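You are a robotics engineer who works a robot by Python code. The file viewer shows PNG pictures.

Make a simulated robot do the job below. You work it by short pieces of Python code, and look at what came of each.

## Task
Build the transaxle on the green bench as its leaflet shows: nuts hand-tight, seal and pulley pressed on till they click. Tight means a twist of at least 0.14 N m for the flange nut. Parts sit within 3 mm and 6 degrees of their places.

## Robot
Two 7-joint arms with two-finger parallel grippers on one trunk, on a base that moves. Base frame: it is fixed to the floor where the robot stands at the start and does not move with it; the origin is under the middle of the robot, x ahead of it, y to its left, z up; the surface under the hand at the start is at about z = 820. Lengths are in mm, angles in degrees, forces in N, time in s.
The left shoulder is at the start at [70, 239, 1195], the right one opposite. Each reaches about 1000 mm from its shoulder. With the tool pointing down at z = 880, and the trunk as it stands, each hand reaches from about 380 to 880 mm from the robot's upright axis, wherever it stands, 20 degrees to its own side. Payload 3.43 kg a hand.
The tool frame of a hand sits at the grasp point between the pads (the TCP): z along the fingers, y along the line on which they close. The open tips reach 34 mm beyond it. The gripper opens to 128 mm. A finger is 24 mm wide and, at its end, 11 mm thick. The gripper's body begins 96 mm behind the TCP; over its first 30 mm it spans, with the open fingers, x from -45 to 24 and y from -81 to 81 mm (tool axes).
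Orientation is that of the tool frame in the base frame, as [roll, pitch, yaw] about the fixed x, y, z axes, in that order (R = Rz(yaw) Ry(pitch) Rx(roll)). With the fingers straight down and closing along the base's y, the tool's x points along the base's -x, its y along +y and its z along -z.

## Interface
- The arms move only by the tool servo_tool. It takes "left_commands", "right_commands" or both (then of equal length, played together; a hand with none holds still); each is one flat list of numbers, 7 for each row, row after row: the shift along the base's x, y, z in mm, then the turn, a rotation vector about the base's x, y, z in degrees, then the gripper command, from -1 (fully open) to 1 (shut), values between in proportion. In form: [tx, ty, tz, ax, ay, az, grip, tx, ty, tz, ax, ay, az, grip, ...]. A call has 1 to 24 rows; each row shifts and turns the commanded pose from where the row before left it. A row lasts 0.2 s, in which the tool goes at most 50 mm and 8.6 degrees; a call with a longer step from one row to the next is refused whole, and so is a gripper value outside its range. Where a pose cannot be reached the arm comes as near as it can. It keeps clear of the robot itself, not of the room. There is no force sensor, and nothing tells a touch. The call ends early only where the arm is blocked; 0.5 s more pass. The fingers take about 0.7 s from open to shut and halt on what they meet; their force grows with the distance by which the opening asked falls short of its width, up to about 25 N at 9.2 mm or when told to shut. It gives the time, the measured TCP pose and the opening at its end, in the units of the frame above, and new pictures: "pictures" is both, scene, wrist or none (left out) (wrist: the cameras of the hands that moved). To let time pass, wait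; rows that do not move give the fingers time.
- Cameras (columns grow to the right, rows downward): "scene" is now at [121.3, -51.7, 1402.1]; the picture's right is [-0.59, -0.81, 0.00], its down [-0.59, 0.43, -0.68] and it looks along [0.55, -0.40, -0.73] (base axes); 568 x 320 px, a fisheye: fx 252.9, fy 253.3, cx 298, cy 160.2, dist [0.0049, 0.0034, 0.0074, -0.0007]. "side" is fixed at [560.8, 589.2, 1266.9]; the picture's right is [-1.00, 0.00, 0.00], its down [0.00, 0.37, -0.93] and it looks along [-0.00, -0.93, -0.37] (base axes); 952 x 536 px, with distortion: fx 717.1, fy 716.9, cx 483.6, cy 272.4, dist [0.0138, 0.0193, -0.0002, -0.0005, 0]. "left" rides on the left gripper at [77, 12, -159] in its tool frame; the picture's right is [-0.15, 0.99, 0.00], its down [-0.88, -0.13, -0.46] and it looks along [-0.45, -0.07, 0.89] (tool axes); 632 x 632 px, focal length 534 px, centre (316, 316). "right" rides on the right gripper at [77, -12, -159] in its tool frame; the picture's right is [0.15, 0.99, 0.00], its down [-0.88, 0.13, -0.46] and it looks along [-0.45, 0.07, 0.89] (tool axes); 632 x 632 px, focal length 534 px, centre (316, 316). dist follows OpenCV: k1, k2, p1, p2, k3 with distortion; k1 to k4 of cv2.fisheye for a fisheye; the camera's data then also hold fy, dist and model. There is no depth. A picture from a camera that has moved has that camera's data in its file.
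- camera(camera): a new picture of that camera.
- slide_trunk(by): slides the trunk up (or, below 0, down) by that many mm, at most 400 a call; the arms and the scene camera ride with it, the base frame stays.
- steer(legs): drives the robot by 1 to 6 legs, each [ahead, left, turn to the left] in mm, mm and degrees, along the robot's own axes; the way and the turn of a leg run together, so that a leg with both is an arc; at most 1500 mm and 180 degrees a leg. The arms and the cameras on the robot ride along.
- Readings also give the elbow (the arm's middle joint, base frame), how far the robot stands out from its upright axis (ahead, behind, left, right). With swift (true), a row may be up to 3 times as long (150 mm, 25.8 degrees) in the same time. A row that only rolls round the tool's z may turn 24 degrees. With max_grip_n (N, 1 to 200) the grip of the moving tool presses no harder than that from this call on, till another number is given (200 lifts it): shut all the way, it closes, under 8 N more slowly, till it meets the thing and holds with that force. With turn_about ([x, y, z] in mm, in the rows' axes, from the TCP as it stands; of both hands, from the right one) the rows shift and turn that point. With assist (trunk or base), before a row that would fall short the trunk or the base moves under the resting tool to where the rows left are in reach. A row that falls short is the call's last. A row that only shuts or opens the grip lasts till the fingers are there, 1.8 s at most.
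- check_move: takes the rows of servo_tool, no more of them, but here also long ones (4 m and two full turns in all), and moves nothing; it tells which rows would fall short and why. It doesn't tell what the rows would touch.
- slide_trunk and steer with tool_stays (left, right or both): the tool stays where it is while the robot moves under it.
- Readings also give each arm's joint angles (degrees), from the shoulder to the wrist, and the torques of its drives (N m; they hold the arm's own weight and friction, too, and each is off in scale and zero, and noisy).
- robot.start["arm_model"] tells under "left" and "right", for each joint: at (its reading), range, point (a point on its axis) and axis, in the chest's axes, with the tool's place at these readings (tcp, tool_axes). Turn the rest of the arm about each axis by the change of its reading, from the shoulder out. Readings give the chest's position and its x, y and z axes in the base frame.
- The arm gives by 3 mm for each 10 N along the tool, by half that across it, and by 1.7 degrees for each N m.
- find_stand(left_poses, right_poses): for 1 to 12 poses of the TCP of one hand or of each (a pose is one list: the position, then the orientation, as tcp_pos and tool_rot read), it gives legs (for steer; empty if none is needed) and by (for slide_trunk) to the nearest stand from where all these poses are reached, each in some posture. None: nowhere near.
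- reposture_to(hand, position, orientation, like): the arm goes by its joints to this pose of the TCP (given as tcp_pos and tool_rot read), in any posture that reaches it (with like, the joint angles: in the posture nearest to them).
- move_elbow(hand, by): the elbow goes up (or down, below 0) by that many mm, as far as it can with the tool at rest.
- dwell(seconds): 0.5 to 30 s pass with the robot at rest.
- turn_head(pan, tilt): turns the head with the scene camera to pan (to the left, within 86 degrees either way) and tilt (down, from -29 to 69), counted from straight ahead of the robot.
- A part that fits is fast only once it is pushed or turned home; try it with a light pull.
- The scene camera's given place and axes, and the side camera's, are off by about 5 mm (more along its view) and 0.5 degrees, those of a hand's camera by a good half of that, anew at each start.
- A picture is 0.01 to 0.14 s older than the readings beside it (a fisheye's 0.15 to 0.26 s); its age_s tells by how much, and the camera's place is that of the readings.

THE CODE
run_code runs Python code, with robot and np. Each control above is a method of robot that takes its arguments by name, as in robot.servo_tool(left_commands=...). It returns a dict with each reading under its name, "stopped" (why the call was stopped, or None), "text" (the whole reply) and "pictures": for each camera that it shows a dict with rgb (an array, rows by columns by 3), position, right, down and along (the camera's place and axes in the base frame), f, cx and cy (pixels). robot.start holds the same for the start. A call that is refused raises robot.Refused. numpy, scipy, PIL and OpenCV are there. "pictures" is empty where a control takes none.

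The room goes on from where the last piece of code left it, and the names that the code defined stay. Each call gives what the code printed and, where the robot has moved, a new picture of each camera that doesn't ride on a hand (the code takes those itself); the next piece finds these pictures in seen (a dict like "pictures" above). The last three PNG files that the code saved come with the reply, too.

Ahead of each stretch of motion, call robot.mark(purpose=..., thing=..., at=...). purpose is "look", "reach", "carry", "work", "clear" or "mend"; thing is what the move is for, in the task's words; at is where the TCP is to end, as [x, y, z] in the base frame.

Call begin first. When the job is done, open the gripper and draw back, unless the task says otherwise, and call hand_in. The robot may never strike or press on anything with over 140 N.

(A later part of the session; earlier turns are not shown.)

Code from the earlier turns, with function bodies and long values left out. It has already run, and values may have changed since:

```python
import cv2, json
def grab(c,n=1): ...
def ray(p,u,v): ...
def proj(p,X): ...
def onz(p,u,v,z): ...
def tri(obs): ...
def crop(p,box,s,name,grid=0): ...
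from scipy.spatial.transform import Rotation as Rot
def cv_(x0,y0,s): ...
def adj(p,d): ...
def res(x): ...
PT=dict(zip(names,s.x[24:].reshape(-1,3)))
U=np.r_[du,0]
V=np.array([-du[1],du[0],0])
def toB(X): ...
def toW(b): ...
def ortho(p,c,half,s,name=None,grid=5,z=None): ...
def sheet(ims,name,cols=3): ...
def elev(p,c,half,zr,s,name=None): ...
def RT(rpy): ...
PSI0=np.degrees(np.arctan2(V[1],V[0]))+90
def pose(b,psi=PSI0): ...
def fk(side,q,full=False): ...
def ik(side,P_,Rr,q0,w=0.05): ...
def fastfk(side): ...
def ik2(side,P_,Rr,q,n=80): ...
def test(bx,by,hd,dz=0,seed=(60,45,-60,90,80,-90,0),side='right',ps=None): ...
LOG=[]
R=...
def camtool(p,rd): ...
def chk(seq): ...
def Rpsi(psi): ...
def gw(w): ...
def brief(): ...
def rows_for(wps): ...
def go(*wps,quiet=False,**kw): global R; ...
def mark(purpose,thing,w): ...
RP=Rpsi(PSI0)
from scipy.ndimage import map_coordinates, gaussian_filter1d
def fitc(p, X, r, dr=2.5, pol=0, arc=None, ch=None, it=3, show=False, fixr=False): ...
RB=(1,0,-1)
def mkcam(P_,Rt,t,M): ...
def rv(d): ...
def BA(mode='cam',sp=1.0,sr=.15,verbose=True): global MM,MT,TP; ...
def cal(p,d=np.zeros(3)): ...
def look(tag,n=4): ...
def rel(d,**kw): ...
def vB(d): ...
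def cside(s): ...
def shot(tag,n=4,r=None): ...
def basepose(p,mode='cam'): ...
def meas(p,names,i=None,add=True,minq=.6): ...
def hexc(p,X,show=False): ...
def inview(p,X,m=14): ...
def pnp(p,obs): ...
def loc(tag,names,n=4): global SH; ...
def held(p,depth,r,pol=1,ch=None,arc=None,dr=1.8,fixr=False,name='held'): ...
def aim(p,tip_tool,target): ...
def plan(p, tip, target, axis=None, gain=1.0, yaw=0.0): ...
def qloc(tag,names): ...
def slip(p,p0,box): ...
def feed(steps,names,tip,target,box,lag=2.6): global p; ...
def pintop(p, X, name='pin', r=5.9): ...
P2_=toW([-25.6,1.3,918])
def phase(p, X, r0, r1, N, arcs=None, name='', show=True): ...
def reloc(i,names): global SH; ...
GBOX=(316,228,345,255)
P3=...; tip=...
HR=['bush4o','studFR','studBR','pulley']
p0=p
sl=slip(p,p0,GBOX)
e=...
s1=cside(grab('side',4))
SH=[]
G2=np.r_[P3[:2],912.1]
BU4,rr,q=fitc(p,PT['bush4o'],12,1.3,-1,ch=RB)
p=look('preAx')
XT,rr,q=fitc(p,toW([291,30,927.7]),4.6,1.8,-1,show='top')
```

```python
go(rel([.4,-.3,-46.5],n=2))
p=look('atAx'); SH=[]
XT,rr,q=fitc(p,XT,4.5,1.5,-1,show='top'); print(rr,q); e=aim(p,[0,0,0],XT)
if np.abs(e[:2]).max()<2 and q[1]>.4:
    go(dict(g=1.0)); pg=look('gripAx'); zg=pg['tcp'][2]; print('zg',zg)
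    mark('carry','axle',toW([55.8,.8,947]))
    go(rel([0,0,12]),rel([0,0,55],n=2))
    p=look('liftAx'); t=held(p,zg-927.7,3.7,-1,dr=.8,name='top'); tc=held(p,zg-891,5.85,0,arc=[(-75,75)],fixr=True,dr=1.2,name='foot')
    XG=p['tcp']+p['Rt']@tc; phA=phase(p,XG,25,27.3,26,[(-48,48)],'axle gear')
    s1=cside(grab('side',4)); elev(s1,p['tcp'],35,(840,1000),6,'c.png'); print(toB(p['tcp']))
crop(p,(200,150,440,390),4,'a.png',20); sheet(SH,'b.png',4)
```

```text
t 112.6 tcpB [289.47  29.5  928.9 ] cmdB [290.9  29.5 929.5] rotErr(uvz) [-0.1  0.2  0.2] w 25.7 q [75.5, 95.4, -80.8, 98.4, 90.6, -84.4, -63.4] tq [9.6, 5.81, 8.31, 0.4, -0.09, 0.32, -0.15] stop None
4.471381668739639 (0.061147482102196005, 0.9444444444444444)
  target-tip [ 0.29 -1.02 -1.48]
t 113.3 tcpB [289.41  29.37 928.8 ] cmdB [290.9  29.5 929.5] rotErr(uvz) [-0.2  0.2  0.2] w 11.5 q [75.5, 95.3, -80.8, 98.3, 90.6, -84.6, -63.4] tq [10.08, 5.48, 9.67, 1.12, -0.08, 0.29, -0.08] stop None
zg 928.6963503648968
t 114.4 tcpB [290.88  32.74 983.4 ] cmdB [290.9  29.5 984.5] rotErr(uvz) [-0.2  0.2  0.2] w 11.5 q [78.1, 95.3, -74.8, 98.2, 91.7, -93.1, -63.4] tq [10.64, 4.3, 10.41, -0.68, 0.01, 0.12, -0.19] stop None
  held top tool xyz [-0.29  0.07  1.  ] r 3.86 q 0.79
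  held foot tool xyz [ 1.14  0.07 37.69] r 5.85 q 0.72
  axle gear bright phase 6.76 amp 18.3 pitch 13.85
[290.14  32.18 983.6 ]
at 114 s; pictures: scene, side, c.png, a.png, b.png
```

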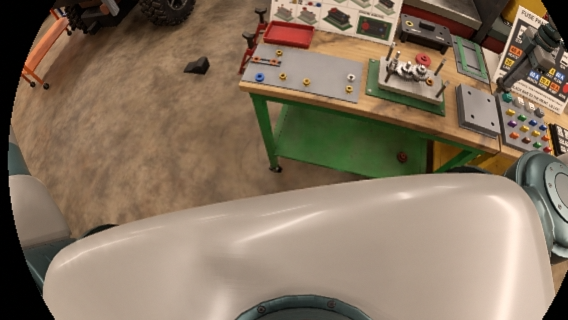

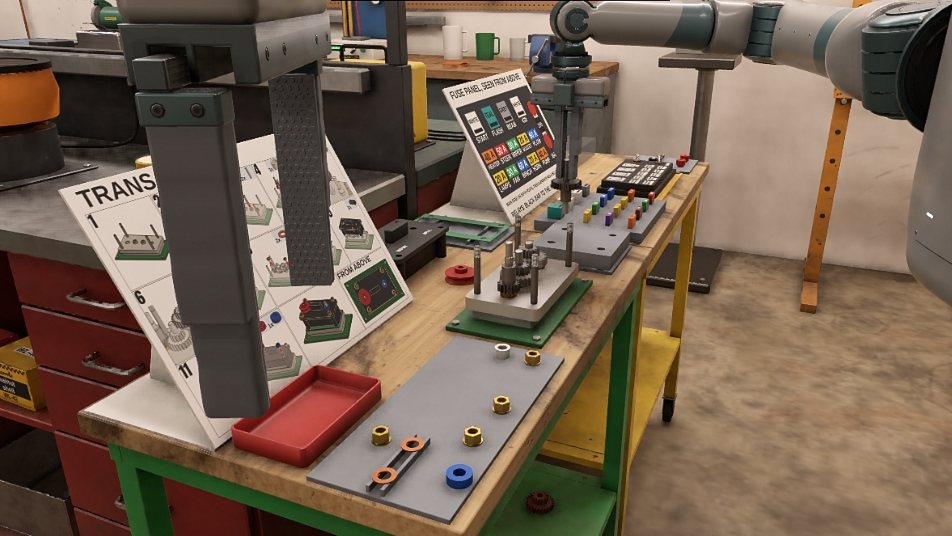

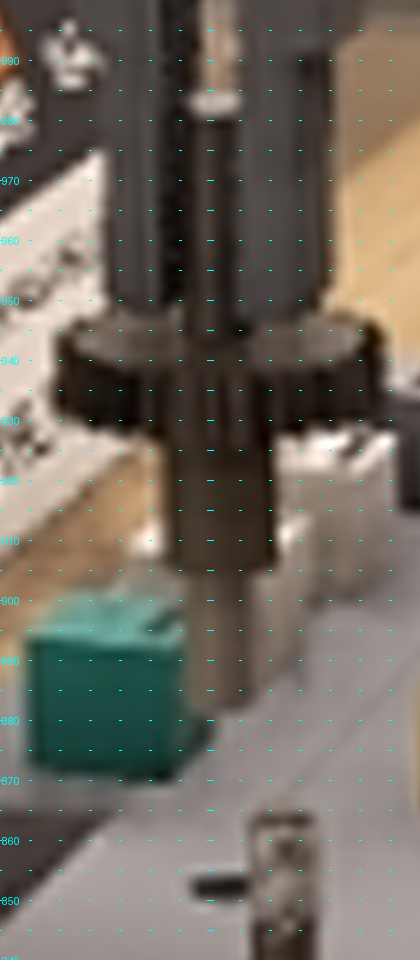

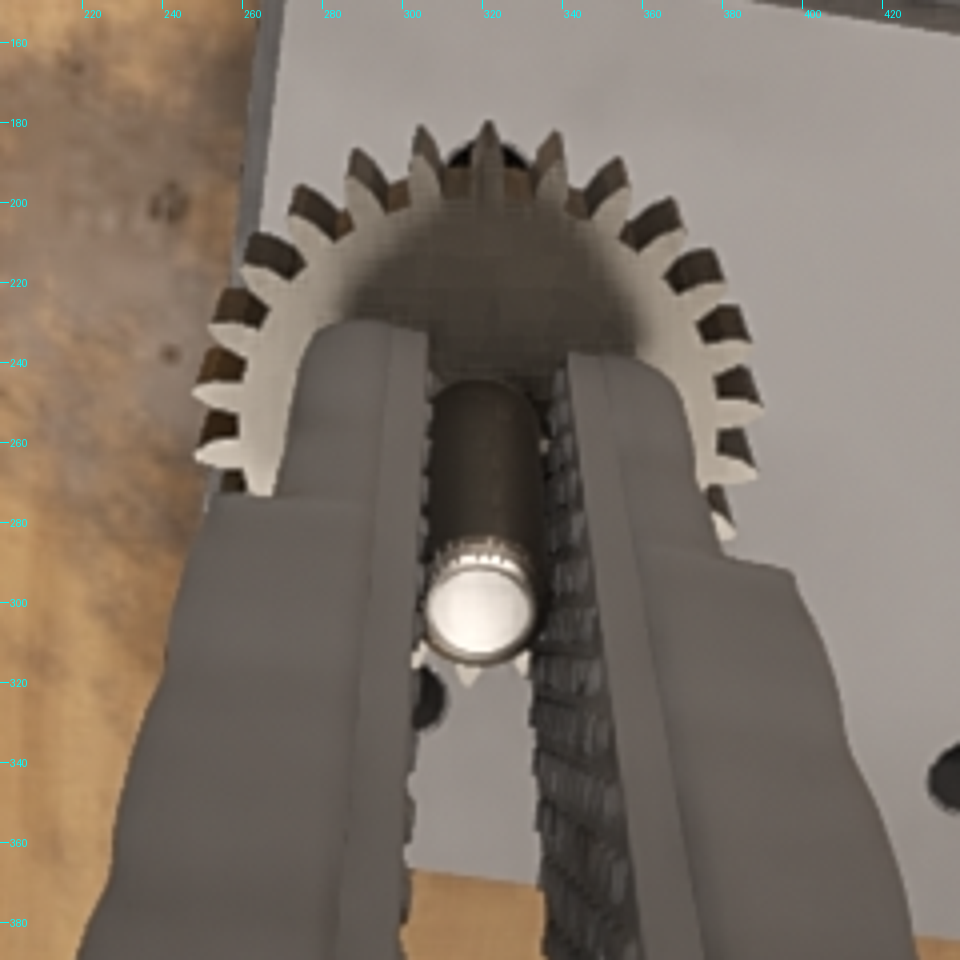

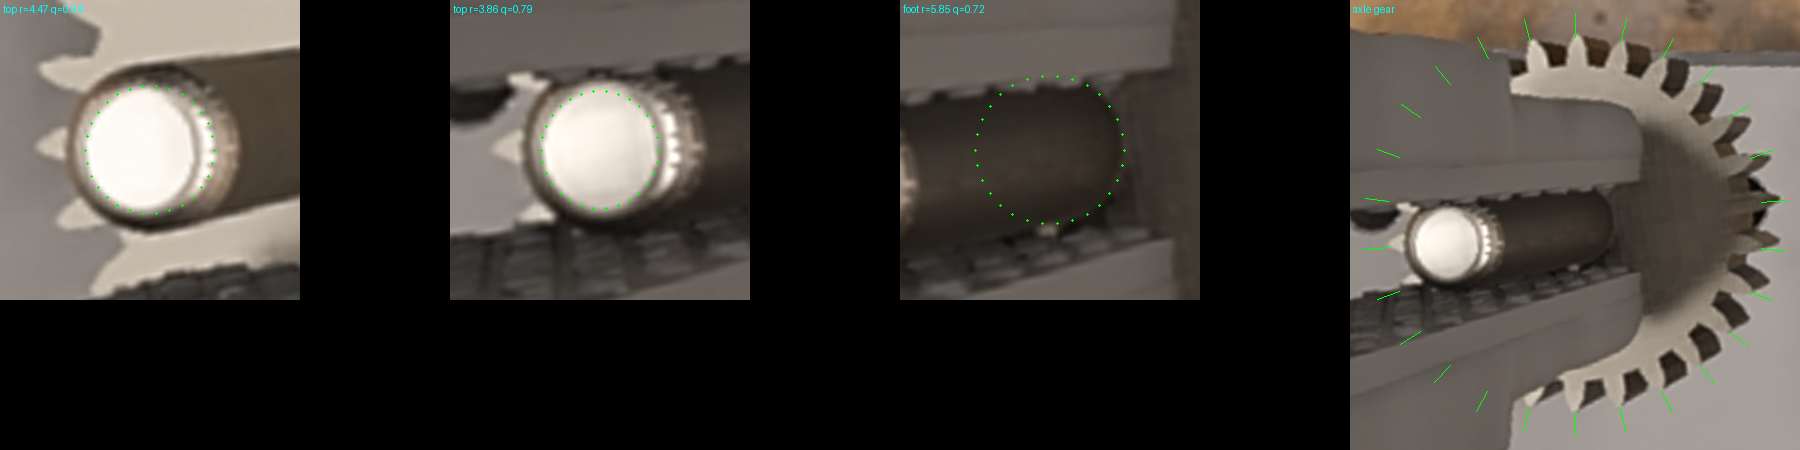

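```python
from skimage.registration import phase_cross_correlation as _pcc
```

```text
Traceback (most recent call last):
  File "code57", line 2, in <module>
    from skimage.registration import phase_cross_correlation as _pcc
ModuleNotFoundError: No module named 'skimage'
at 114 s; pictures: none, as the robot has not moved
```

```python
def track(pa,pb,box,m=8):
    x0,y0,x1,y1=box; f=lambda p:cv2.GaussianBlur(p['rgb'].astype(np.float32).mean(2),(0,0),.7)
    up=lambda a:cv2.resize(a,None,fx=8,fy=8,interpolation=cv2.INTER_CUBIC)
    r_=cv2.matchTemplate(up(f(pb)[y0-m:y1+m,x0-m:x1+m]),up(f(pa)[y0:y1,x0:x1]),cv2.TM_CCOEFF_NORMED); j=np.unravel_index(r_.argmax(),r_.shape)
    return j[1]/8-m,j[0]/8-m,round(float(r_.max()),2)
L={l['tag']:l for l in LOG}
for a in['atAx','gripAx']:
    print(a,'top',track(L['liftAx'],L[a],(308,290,332,314)),'teethL',track(L['liftAx'],L[a],(250,200,280,240)),'teethR',track(L['liftAx'],L[a],(352,192,385,240)))
def gearfit(p,X,N=26,arcs=[(-100,100)],r0=24.6,r1=27.4):
    th=np.radians(np.concatenate([np.arange(a,b,.5) for a,b in arcs])); D=np.cos(th)[:,None]*U+np.sin(th)[:,None]*V; g=p['rgb'].astype(float).mean(2); out=[]
    uv=proj(p,(np.array(X)+D[:,None]*np.linspace(r0,r1,8)[None,:,None]).reshape(-1,3)); s=map_coordinates(g,[uv[:,1],uv[:,0]],order=3).reshape(len(th),-1).mean(1)
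    return th,s
for a in['preAx','atAx']:
    q=cal(L[a]); XT,_,_=fitc(q,XT,4.5,1.8,-1); XT,r_,qq=fitc(q,XT-U*.5,3.8,.5,-1,fixr=True); print(a,toB(XT),qq,toB(q['tcp']),vB(q['Rt'][:,2])*57.3)
    SH.append(ortho(q,np.r_[XT[:2],890.3],32,12,grid=4))
sheet(SH[-2:],'b.png',2)
```

```text
atAx top (np.float64(3.625), np.float64(0.0), 0.96) teethL (np.float64(2.25), np.float64(0.375), 0.32) teethR (np.float64(2.5), np.float64(0.0), 0.68)
gripAx top (np.float64(-0.125), np.float64(0.0), 0.99) teethL (np.float64(0.125), np.float64(0.0), 0.94) teethR (np.float64(0.125), np.float64(-0.25), 0.91)
preAx [291.09  28.54 927.7 ] (0.10504618184831283, 0.7444444444444445) [291.06  29.17 973.72] [ -0.18  -0.08 -57.3 ]
atAx [289.79  29.35 927.7 ] (0.1060801106969147, 0.7) [290.23  30.52 929.18] [ -0.16  -0.05 -57.3 ]
at 114 s; pictures: b.png
```

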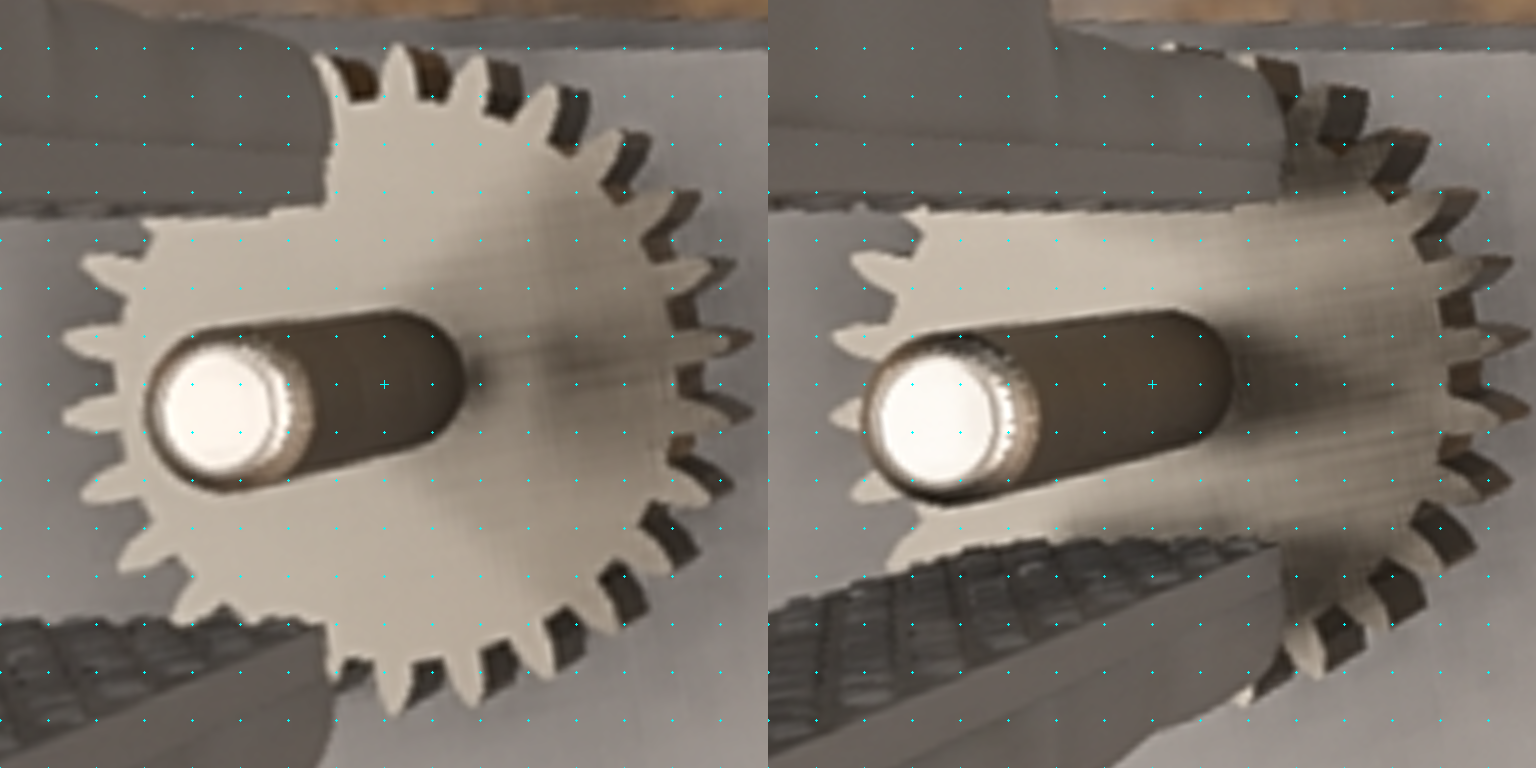

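```python
tip=[1.35,0.05,101.0]; BU4=toW([55.8,.8,871.7])
Rax=Rot.from_rotvec(V*np.radians(.4)).as_matrix()@Rpsi(PSI0-3.5); print(vB(Rax[:,2])*57.3)
go(dict(p=toW([265,24,1025])),dict(p=toW([150,8,1052]),R=Rax),dict(p=toW([75,1,1050])),dict(p=toW([56,.8,1030])),dict(p=toW([55.3,.6,1005])),dict(p=toW([55.3,.6,982]),n=2))
HA=['studFR','studBR','boltFR','boltBR','pulley']
p=loc('hovBU4',HA); e=aim(p,tip,BU4); SH=[]
phase(p,p['tcp']+p['Rt']@np.array([.87,.07,38.4]),25,27.3,26,[(-55,42)],'axle gear')
s1=cside(grab('side',4)); elev(s1,BU4,45,(850,990),6,'c.png'); crop(p,(0,0,632,450),2,'a.png',20); sheet(SH,'b.png',1)
```

```text
[ -0.4  -0.  -57.3]
t 117.1 tcpB [ 54.79   1.85 982.5 ] cmdB [ 55.3   0.6 982. ] rotErr(uvz) [-0.08  0.01  0.1 ] w 11.5 q [81.4, 77.7, -75.9, 118.4, 91.2, -95.5, -22.4] tq [16.51, 2.66, 9.61, 0.54, -0.08, 0.28, -0.15] stop None
   studFR [-0.84 -0.36] 3.99 1.0 
   studBR [-0.88 -0.46] 3.98 0.99 
   boltFR [-1.03 -0.24] 85.77 1.0 
   boltBR [-1.06 -0.33] 85.87 1.0 
   pulley [-0.98 -0.35] 5.11 1.0 
  pnp n 5 rms px 0.14 tcp [ 55.75   2.2  981.98] true-cmd [ 0.45  1.6  -0.02] tilt [-0.42 -0.1 ]
  target-tip [-0.55 -1.09 -9.28]
  axle gear bright phase 3.04 amp 11.8 pitch 13.85
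at 117 s; pictures: scene, side, c.png, a.png, b.png
```

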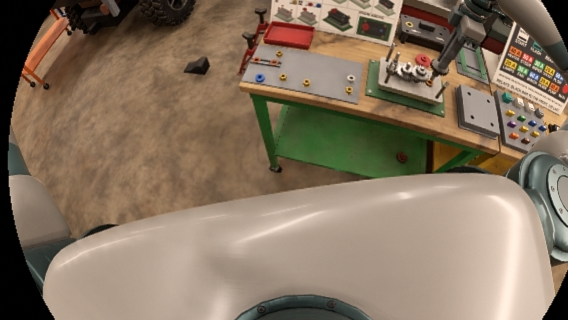

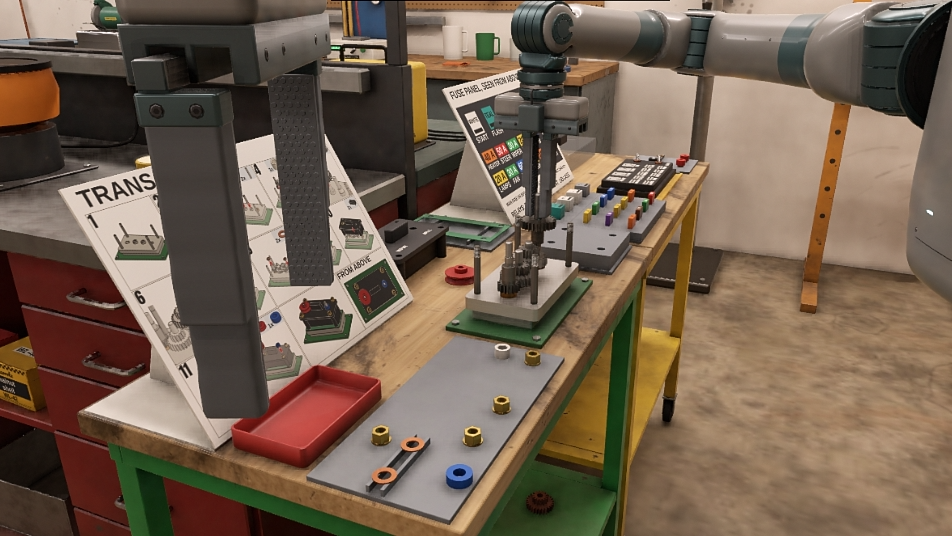

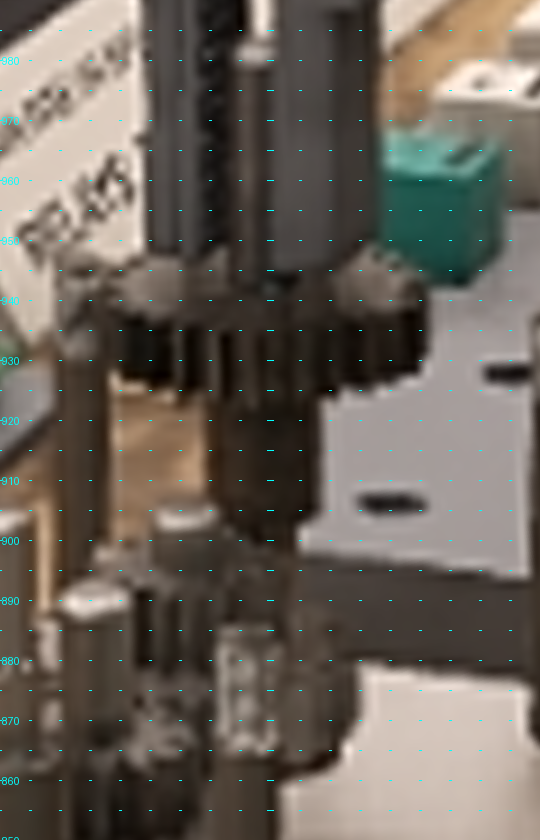

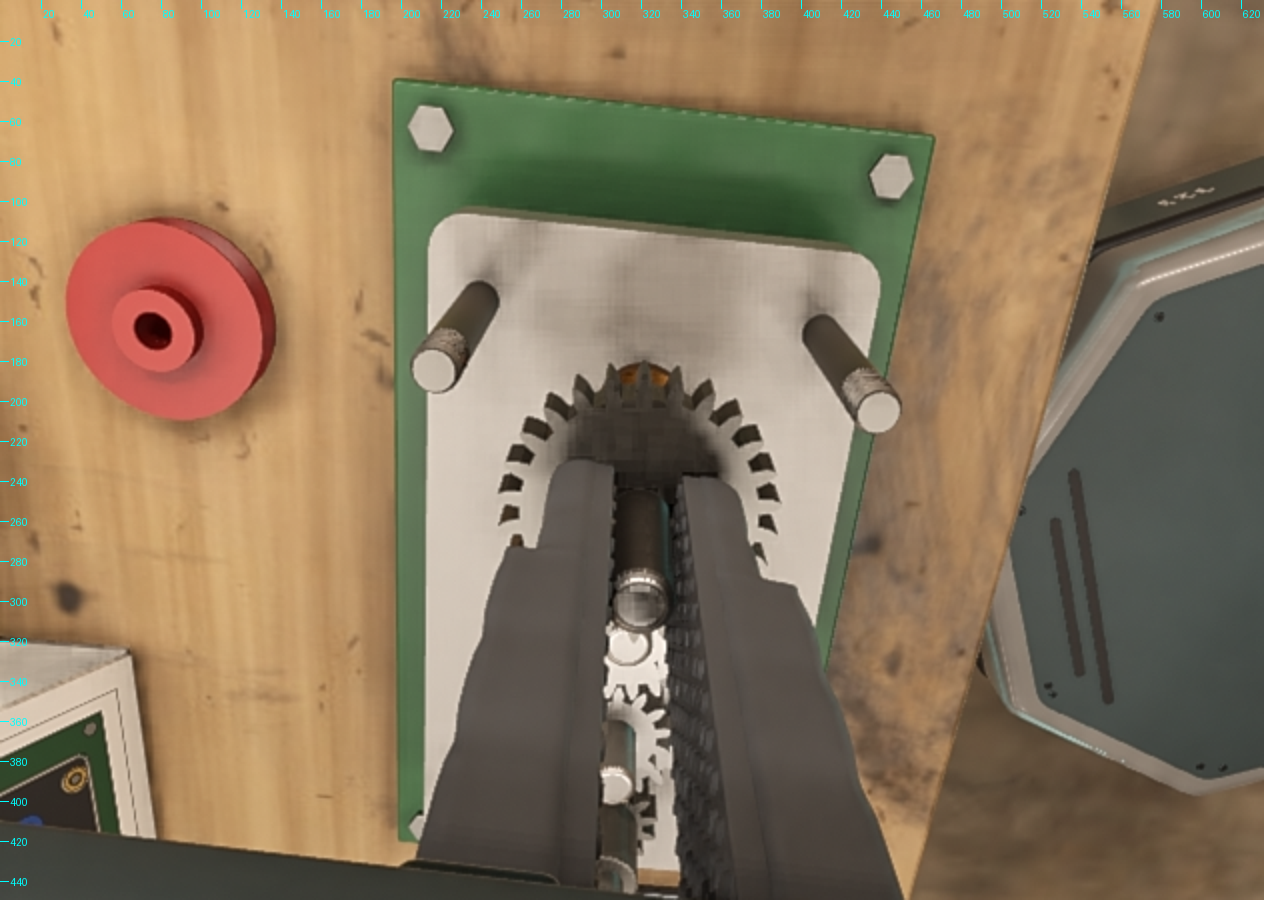

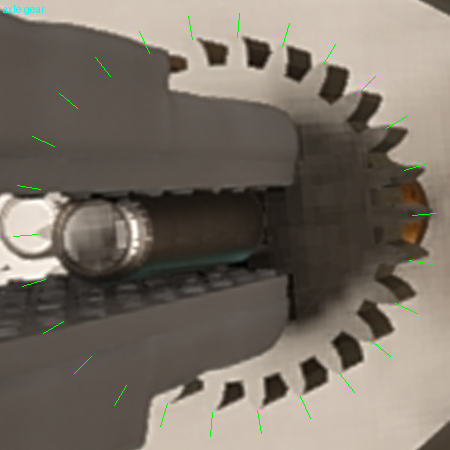

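```python
mark('work','axle',toW([55.3,.8,947]))
AXB=(308,288,332,314)
go(rel([-.35,-.5,-6.5]),quiet=True); p=qloc('hovBU4b',HA); e=aim(p,tip,BU4)
if np.abs(e[:2]).max()<1.3:
    p0=p; go(rel([e[0]*.5,e[1]*.5,e[2]+1]),rel([e[0]*.5,e[1]*.5,e[2]-5]),quiet=True)
    p=qloc('inBU4',HA); e=aim(p,tip,BU4); sl=slip(p,p0,AXB); print(sl,vB(p['tcp']-p['cmd']),R['right_joint torques'])
    if e[2]>3.3 and abs(sl[1])<2:
        ok=feed([14.5-e[2]],HA,tip,BU4,AXB,lag=1.8)
        if ok:
            e=aim(p,tip,BU4); feed([25.4-e[2]+1.8],HA,tip,BU4,AXB)
crop(p,(150,100,500,400),3,'a.png',20)
s1=cside(grab('side',4)); elev(s1,BU4,55,(850,960),7,'c.png')
```

```text
target-tip [-0.21 -1.23 -3.11]
  target-tip [-0.45  0.24  5.57]
(np.int64(0), np.int64(0), 0.99) [ 0.53  1.49 -0.25] [16.25, 3.43, 9.33, 0.34, 0.01, 0.51, -0.19]
depth in 14.8 lat [-0.35  0.66] lag [ 0.57  0.97 -0.55] slip (np.int64(0), np.int64(0), 0.97) tq [16.42, 2.41, 9.6, 0.91, 0.09, 0.3, -0.3] w 11.5
  target-tip [-0.35  0.66 14.79]
depth in 23.2 lat [-0.19  0.15] lag [0.36 1.33 3.42] slip (np.int64(0), np.int64(0), 0.96) tq [13.87, 2.17, 6.4, -0.54, -0.11, 0.34, -0.25] w 11.5
at 121 s; pictures: scene, side, a.png, c.png
```

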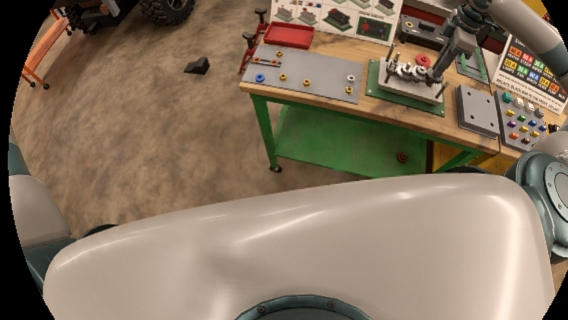

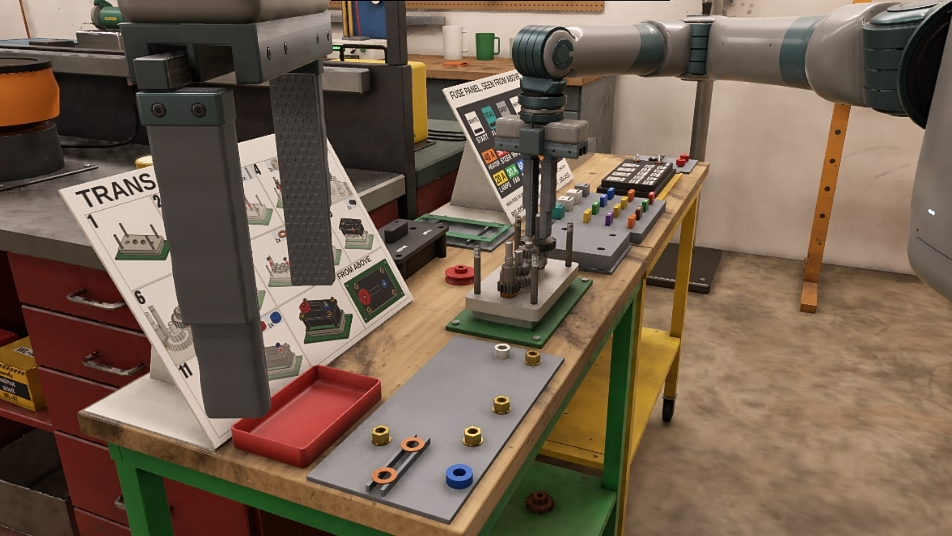

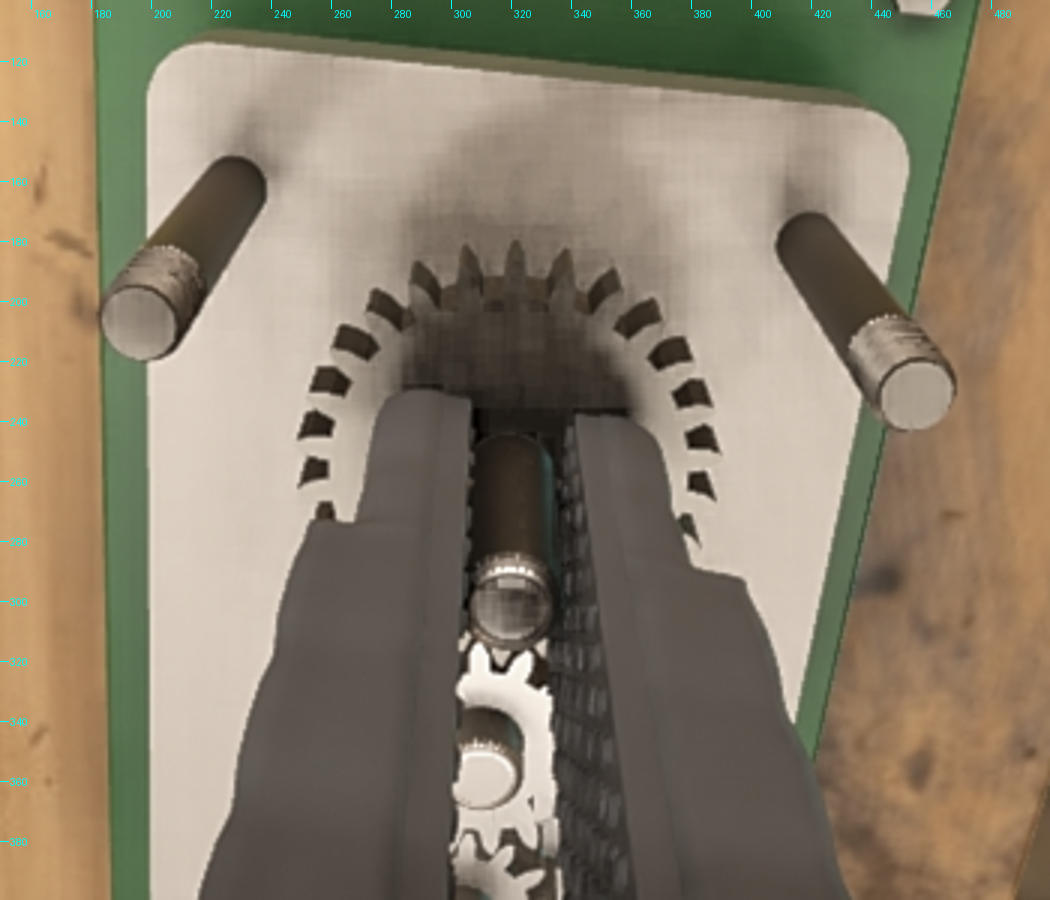

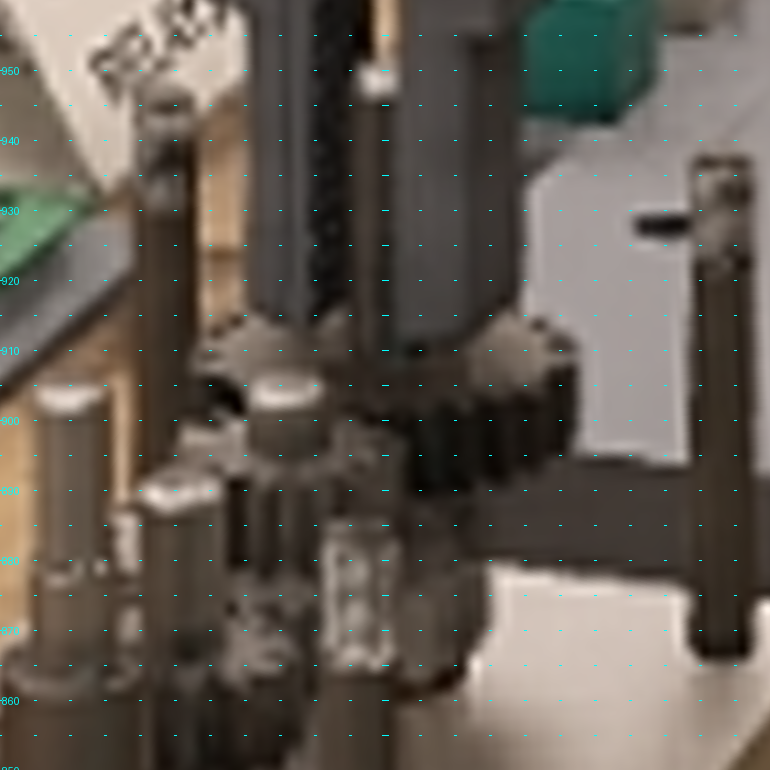

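```python
sA=s1
mark('clear','axle',toW([55,1,1000]))
go(rel([0,0,3]),dict(g=gw(31)),dict(p=toW([55.5,.3,985])),dict(p=toW([45,0,1003]),R=RP),quiet=True)
p=loc('aboveAx',HA); s1=cside(grab('side',6)); SH=[]
sheet([elev(sA,BU4,55,(850,960),7),elev(s1,BU4,55,(850,960),7)],'c.png',2)
for z in(947,):
    X,rr,q=fitc(p,np.r_[BU4[:2],z],3.8,.8,0,show='axtop'); print(toB(X),rr,q)
phase(p,np.r_[BU4[:2],910.3],25,27.3,26,[(-125,125)],'axle gear')
crop(p,(150,60,500,410),3.5,'a.png',20); sheet(SH,'b.png',2)
```

```text
studFR [-0.56 -0.31] 3.95 1.0 
   studBR [-0.62 -0.25] 3.96 1.0 
   boltFR [-0.68 -0.48] 87.05 1.0 
   boltBR [-0.71 -0.44] 86.25 1.0 
   pulley [-0.63 -0.48] 5.12 1.0 
  pnp n 5 rms px 0.13 tcp [  44.96    1.83 1003.2 ] true-cmd [-0.04  1.83  0.2 ] tilt [ 0.03 -0.06]
[ 55.28   0.8  947.  ] 4.471355247241568 (0.13068494041519596, 0.8111111111111111)
  axle gear bright phase 3.1 amp 7.0 pitch 13.85
at 122 s; pictures: scene, side, c.png, a.png, b.png
```

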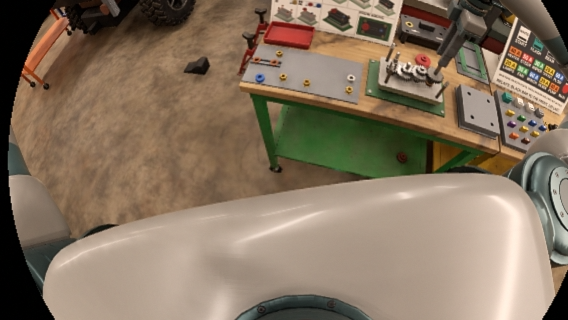

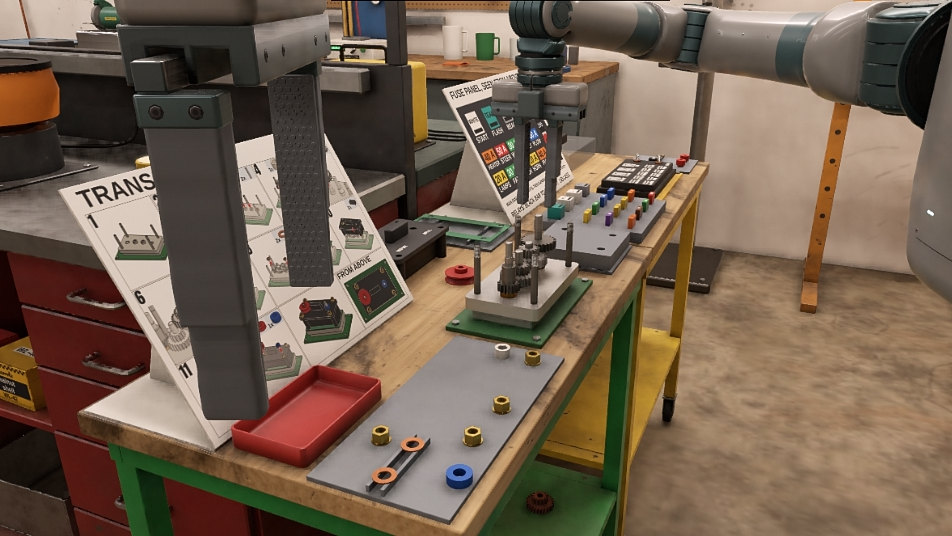

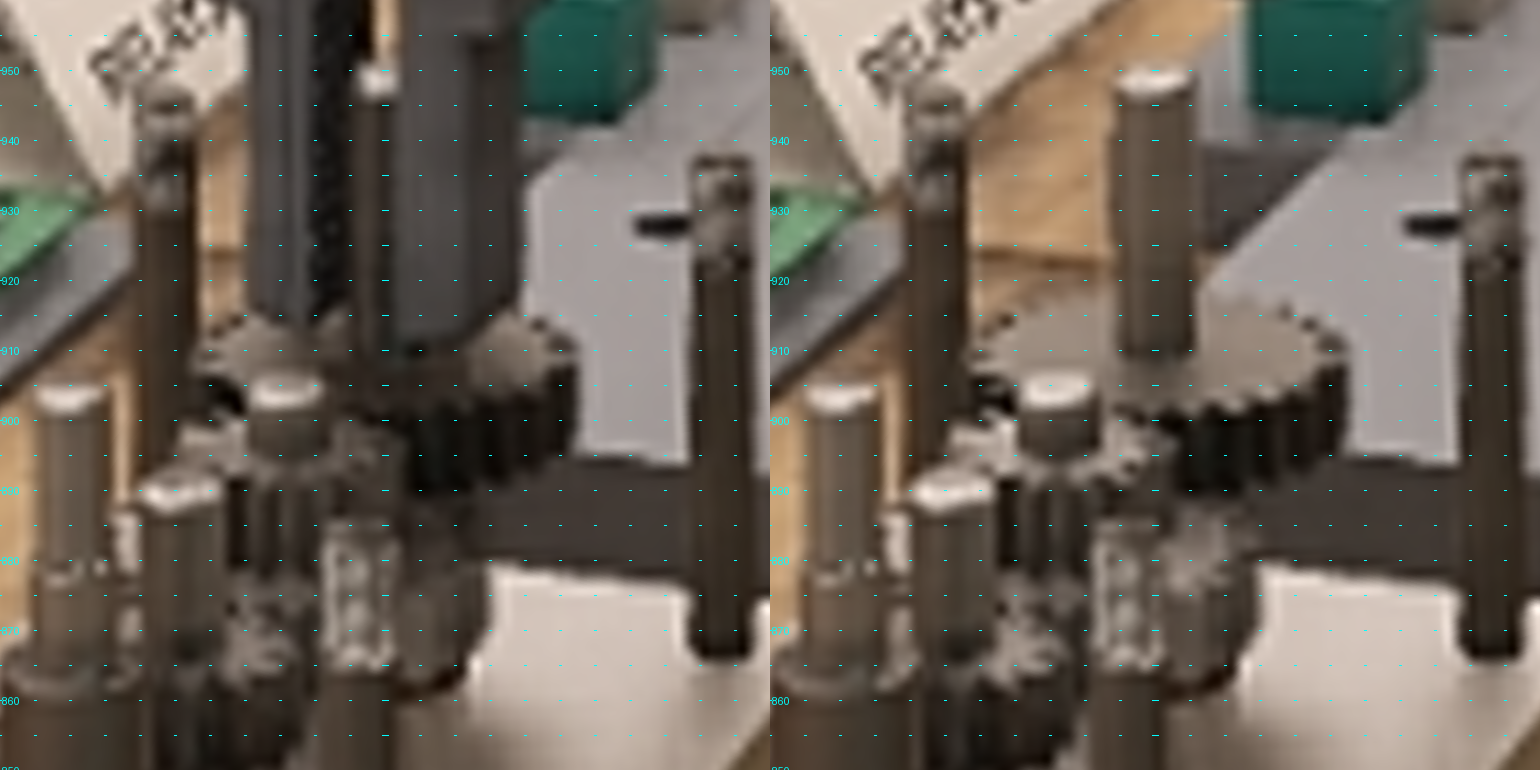

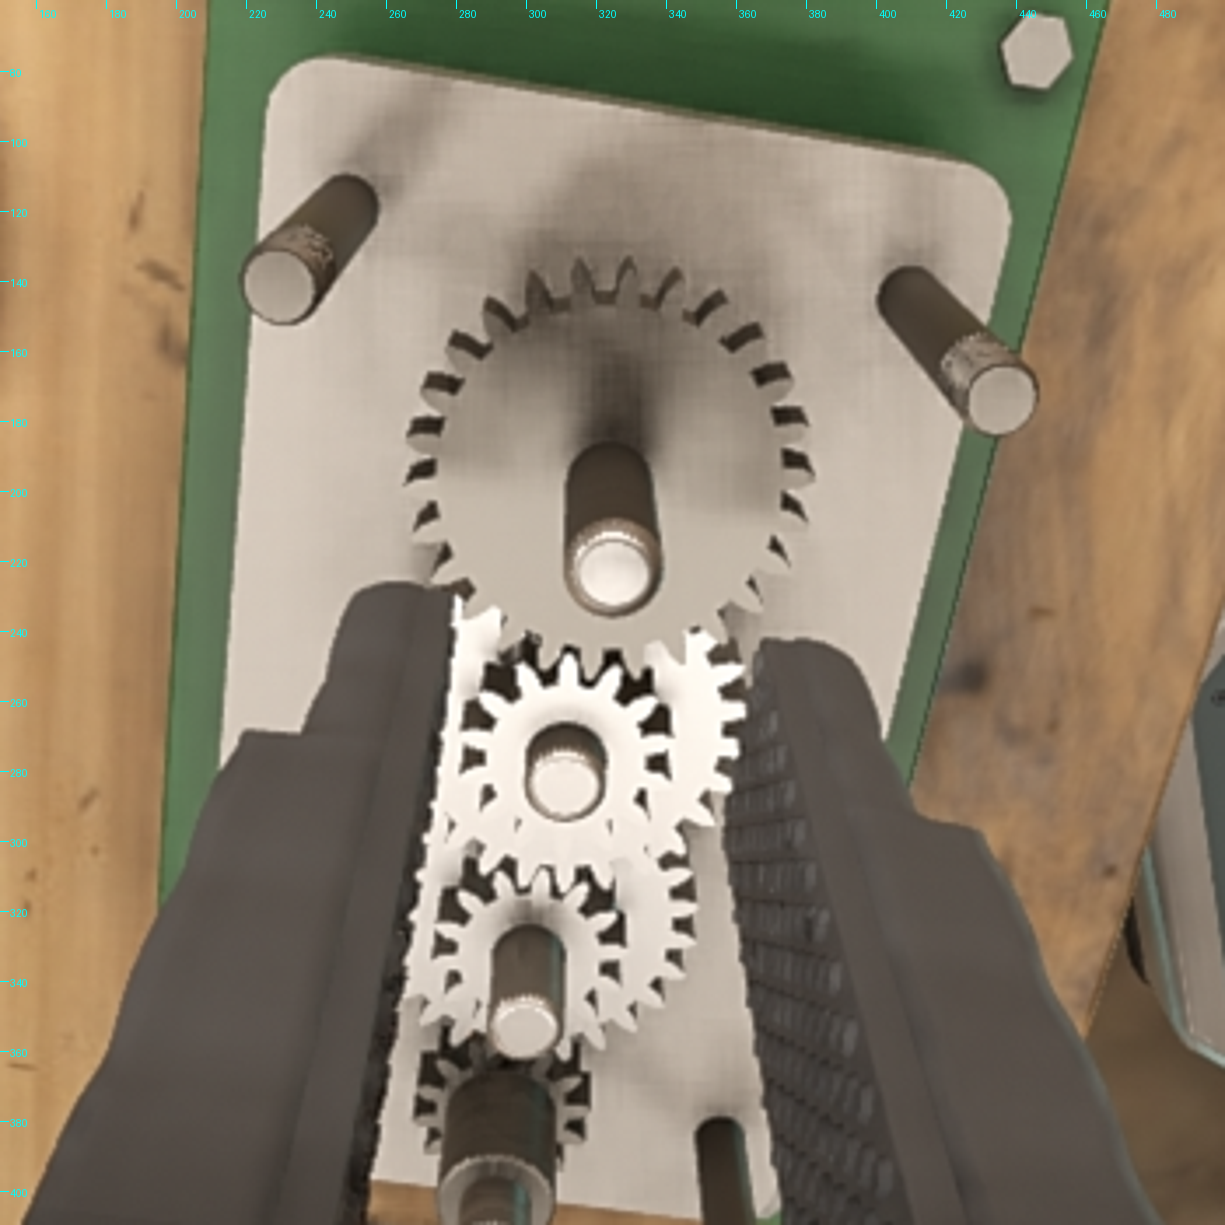

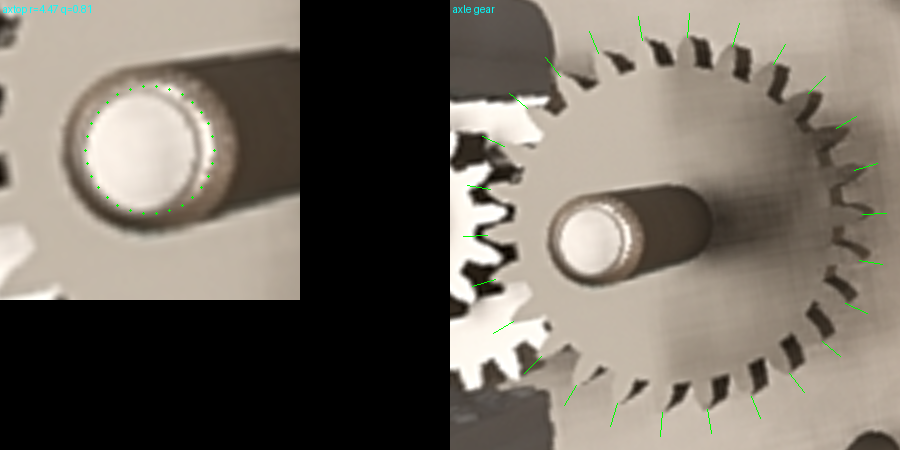

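```python
AXT=toW([55.5,.8,948.7])
b=toB(PT['spF']); mark('reach','second spacer',toW([b[0],b[1],862.5]))
go(dict(p=toW([-110,-18,1003]),g=gw(29)),dict(p=toW([b[0]+8,b[1]+2,950])),dict(p=toW([b[0],b[1],915])),dict(p=toW([b[0],b[1],890]),n=2))
p=loc('preSpF',['spF','nut1','boltFL','boltBL'])
X,rr,q=fitc(p,PT['spF'],10.08,2,-1); e=aim(p,[0,0,23],X)
if np.abs(e[:2]).max()<2.6 and q[1]>.5:
    go(rel([e[0]*.5,e[1]*.5,e[2]],n=2))
    p=loc('atSpF',['nut1','boltFL','boltBL']); X,rr,q=fitc(p,PT['spF'],10.08,2,-1); print(rr,q); e=aim(p,[0,0,23],X)
    if np.abs(e[:2]).max()<2 and q[1]>.5:
        go(dict(g=1.0)); p=loc('gripSpF',['nut1','boltFL','boltBL']); dep=p['tcp'][2]-839.5; print('dep',dep)
        t=held(p,dep,10.05,0,arc=[(130,230)],fixr=True)
        mark('carry','second spacer',toW([-25.5,1.2,935]))
        go(rel([0,0,45]),dict(p=toW([-160,-25,965])),dict(p=toW([-115,-10,1003])),dict(p=toW([-45,1,1002])),dict(p=toW([-26,1,990])),dict(p=toW([-25.3,.8,965]),n=2))
        p=loc('hovP2s',['studBL','studFL','boltBL','nut1']); t2=held(p,dep,10.05,0,arc=[(130,230)],fixr=True)
        tip=[t[0],t[1],dep+14.7]; e=aim(p,tip,P2_); pintop(p,P3,'pin3')
crop(p,(0,0,632,450),2,'a.png',20); sheet(SH,'b.png',6)
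```

```text
t 125.0 tcpB [-171.13  -31.56  889.8 ] cmdB [-171.17  -32.99  890.  ] rotErr(uvz) [-0.1  0.1 -0.1] w 28.8 q [77.0, 48.2, -83.5, 116.8, 80.7, -90.9, 1.9] tq [22.94, 1.26, 9.26, 1.39, 0.09, 0.31, -0.26] stop None
   spF [ 0.99 -0.61] 10.05 0.98 
   nut1 [ 0.98 -0.7 ] 5.34 0.8 
   boltFL [ 0.72 -0.42] 85.89 1.0 
   boltBL [ 0.38 -0.6 ] 86.89 1.0 
  pnp n 4 rms px 0.25 tcp [-170.81  -30.99  890.16] true-cmd [0.36 2.   0.16] tilt [-0.14 -0.11]
  target-tip [ -0.13  -1.94 -27.82]
t 126.1 tcpB [-171.15  -32.77  861.3 ] cmdB [-171.23  -33.96  862.18] rotErr(uvz) [-0.1  0.1 -0.1] w 28.8 q [74.3, 47.9, -84.6, 116.1, 77.6, -88.9, 1.6] tq [21.87, 2.3, 8.68, 1.99, -0.06, 0.42, -0.14] stop None
   nut1 [ 0.29 -0.21] 5.32 0.64 
   boltFL [-0.08  0.05] 86.45 1.0 
   boltBL [-0.34 -0.35] 86.77 1.0 
  pnp n 3 rms px 0.24 tcp [-170.66  -32.3   861.25] true-cmd [ 0.57  1.65 -0.92] tilt [-0.15 -0.1 ]
10.063544272535886 (0.044935991551174226, 1.0)
  target-tip [-0.26 -0.53  1.08]
t 126.8 tcpB [-171.15  -32.77  861.3 ] cmdB [-171.23  -33.96  862.18] rotErr(uvz) [-0.2  0.1 -0.1] w 19.2 q [74.3, 47.9, -84.6, 116.0, 77.7, -88.9, 1.6] tq [23.52, 1.35, 8.82, 1.61, -0.08, 0.23, -0.08] stop None
   nut1 [ 0.25 -0.12] 5.35 0.82 
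   boltFL [-0.1   0.08] 86.36 1.0 
   boltBL [-0.34 -0.3 ] 86.61 1.0 
  pnp n 3 rms px 0.2 tcp [-170.62  -32.39  861.24] true-cmd [ 0.61  1.57 -0.93] tilt [-0.14 -0.19]
dep 21.7428227486007
  held held tool xyz [-0.37 -0.08 21.74] r 10.05 q 1.0
t 129.4 tcpB [-24.39   1.61 963.7 ] cmdB [-25.3   0.8 965. ] rotErr(uvz) [-0.2  0.1 -0.1] w 18.8 q [83.0, 67.6, -79.3, 118.5, 89.5, -94.9, -15.5] tq [18.29, 1.66, 8.87, 0.79, 0.0, 0.34, -0.28] stop None
   studBL [1.1  0.01] 3.05 0 REJ
   studFL [ 0.02 -1.85] 4.22 0.46 REJ
   boltBL [ 2.55 -1.46] 116.27 0 REJ
   nut1 [-0.11  2.1 ] 5.33 0.33 REJ
  held held tool xyz [-0.42 -0.07 21.74] r 10.05 q 1.0
  target-tip [-1.2  -0.52 -8.84]
  pin3 sil [ 15.45   0.31 916.7 ] 0.67 top [ 14.57   0.53 918.  ] 4.86 0.8
at 129 s; pictures: scene, side, a.png, b.png
```

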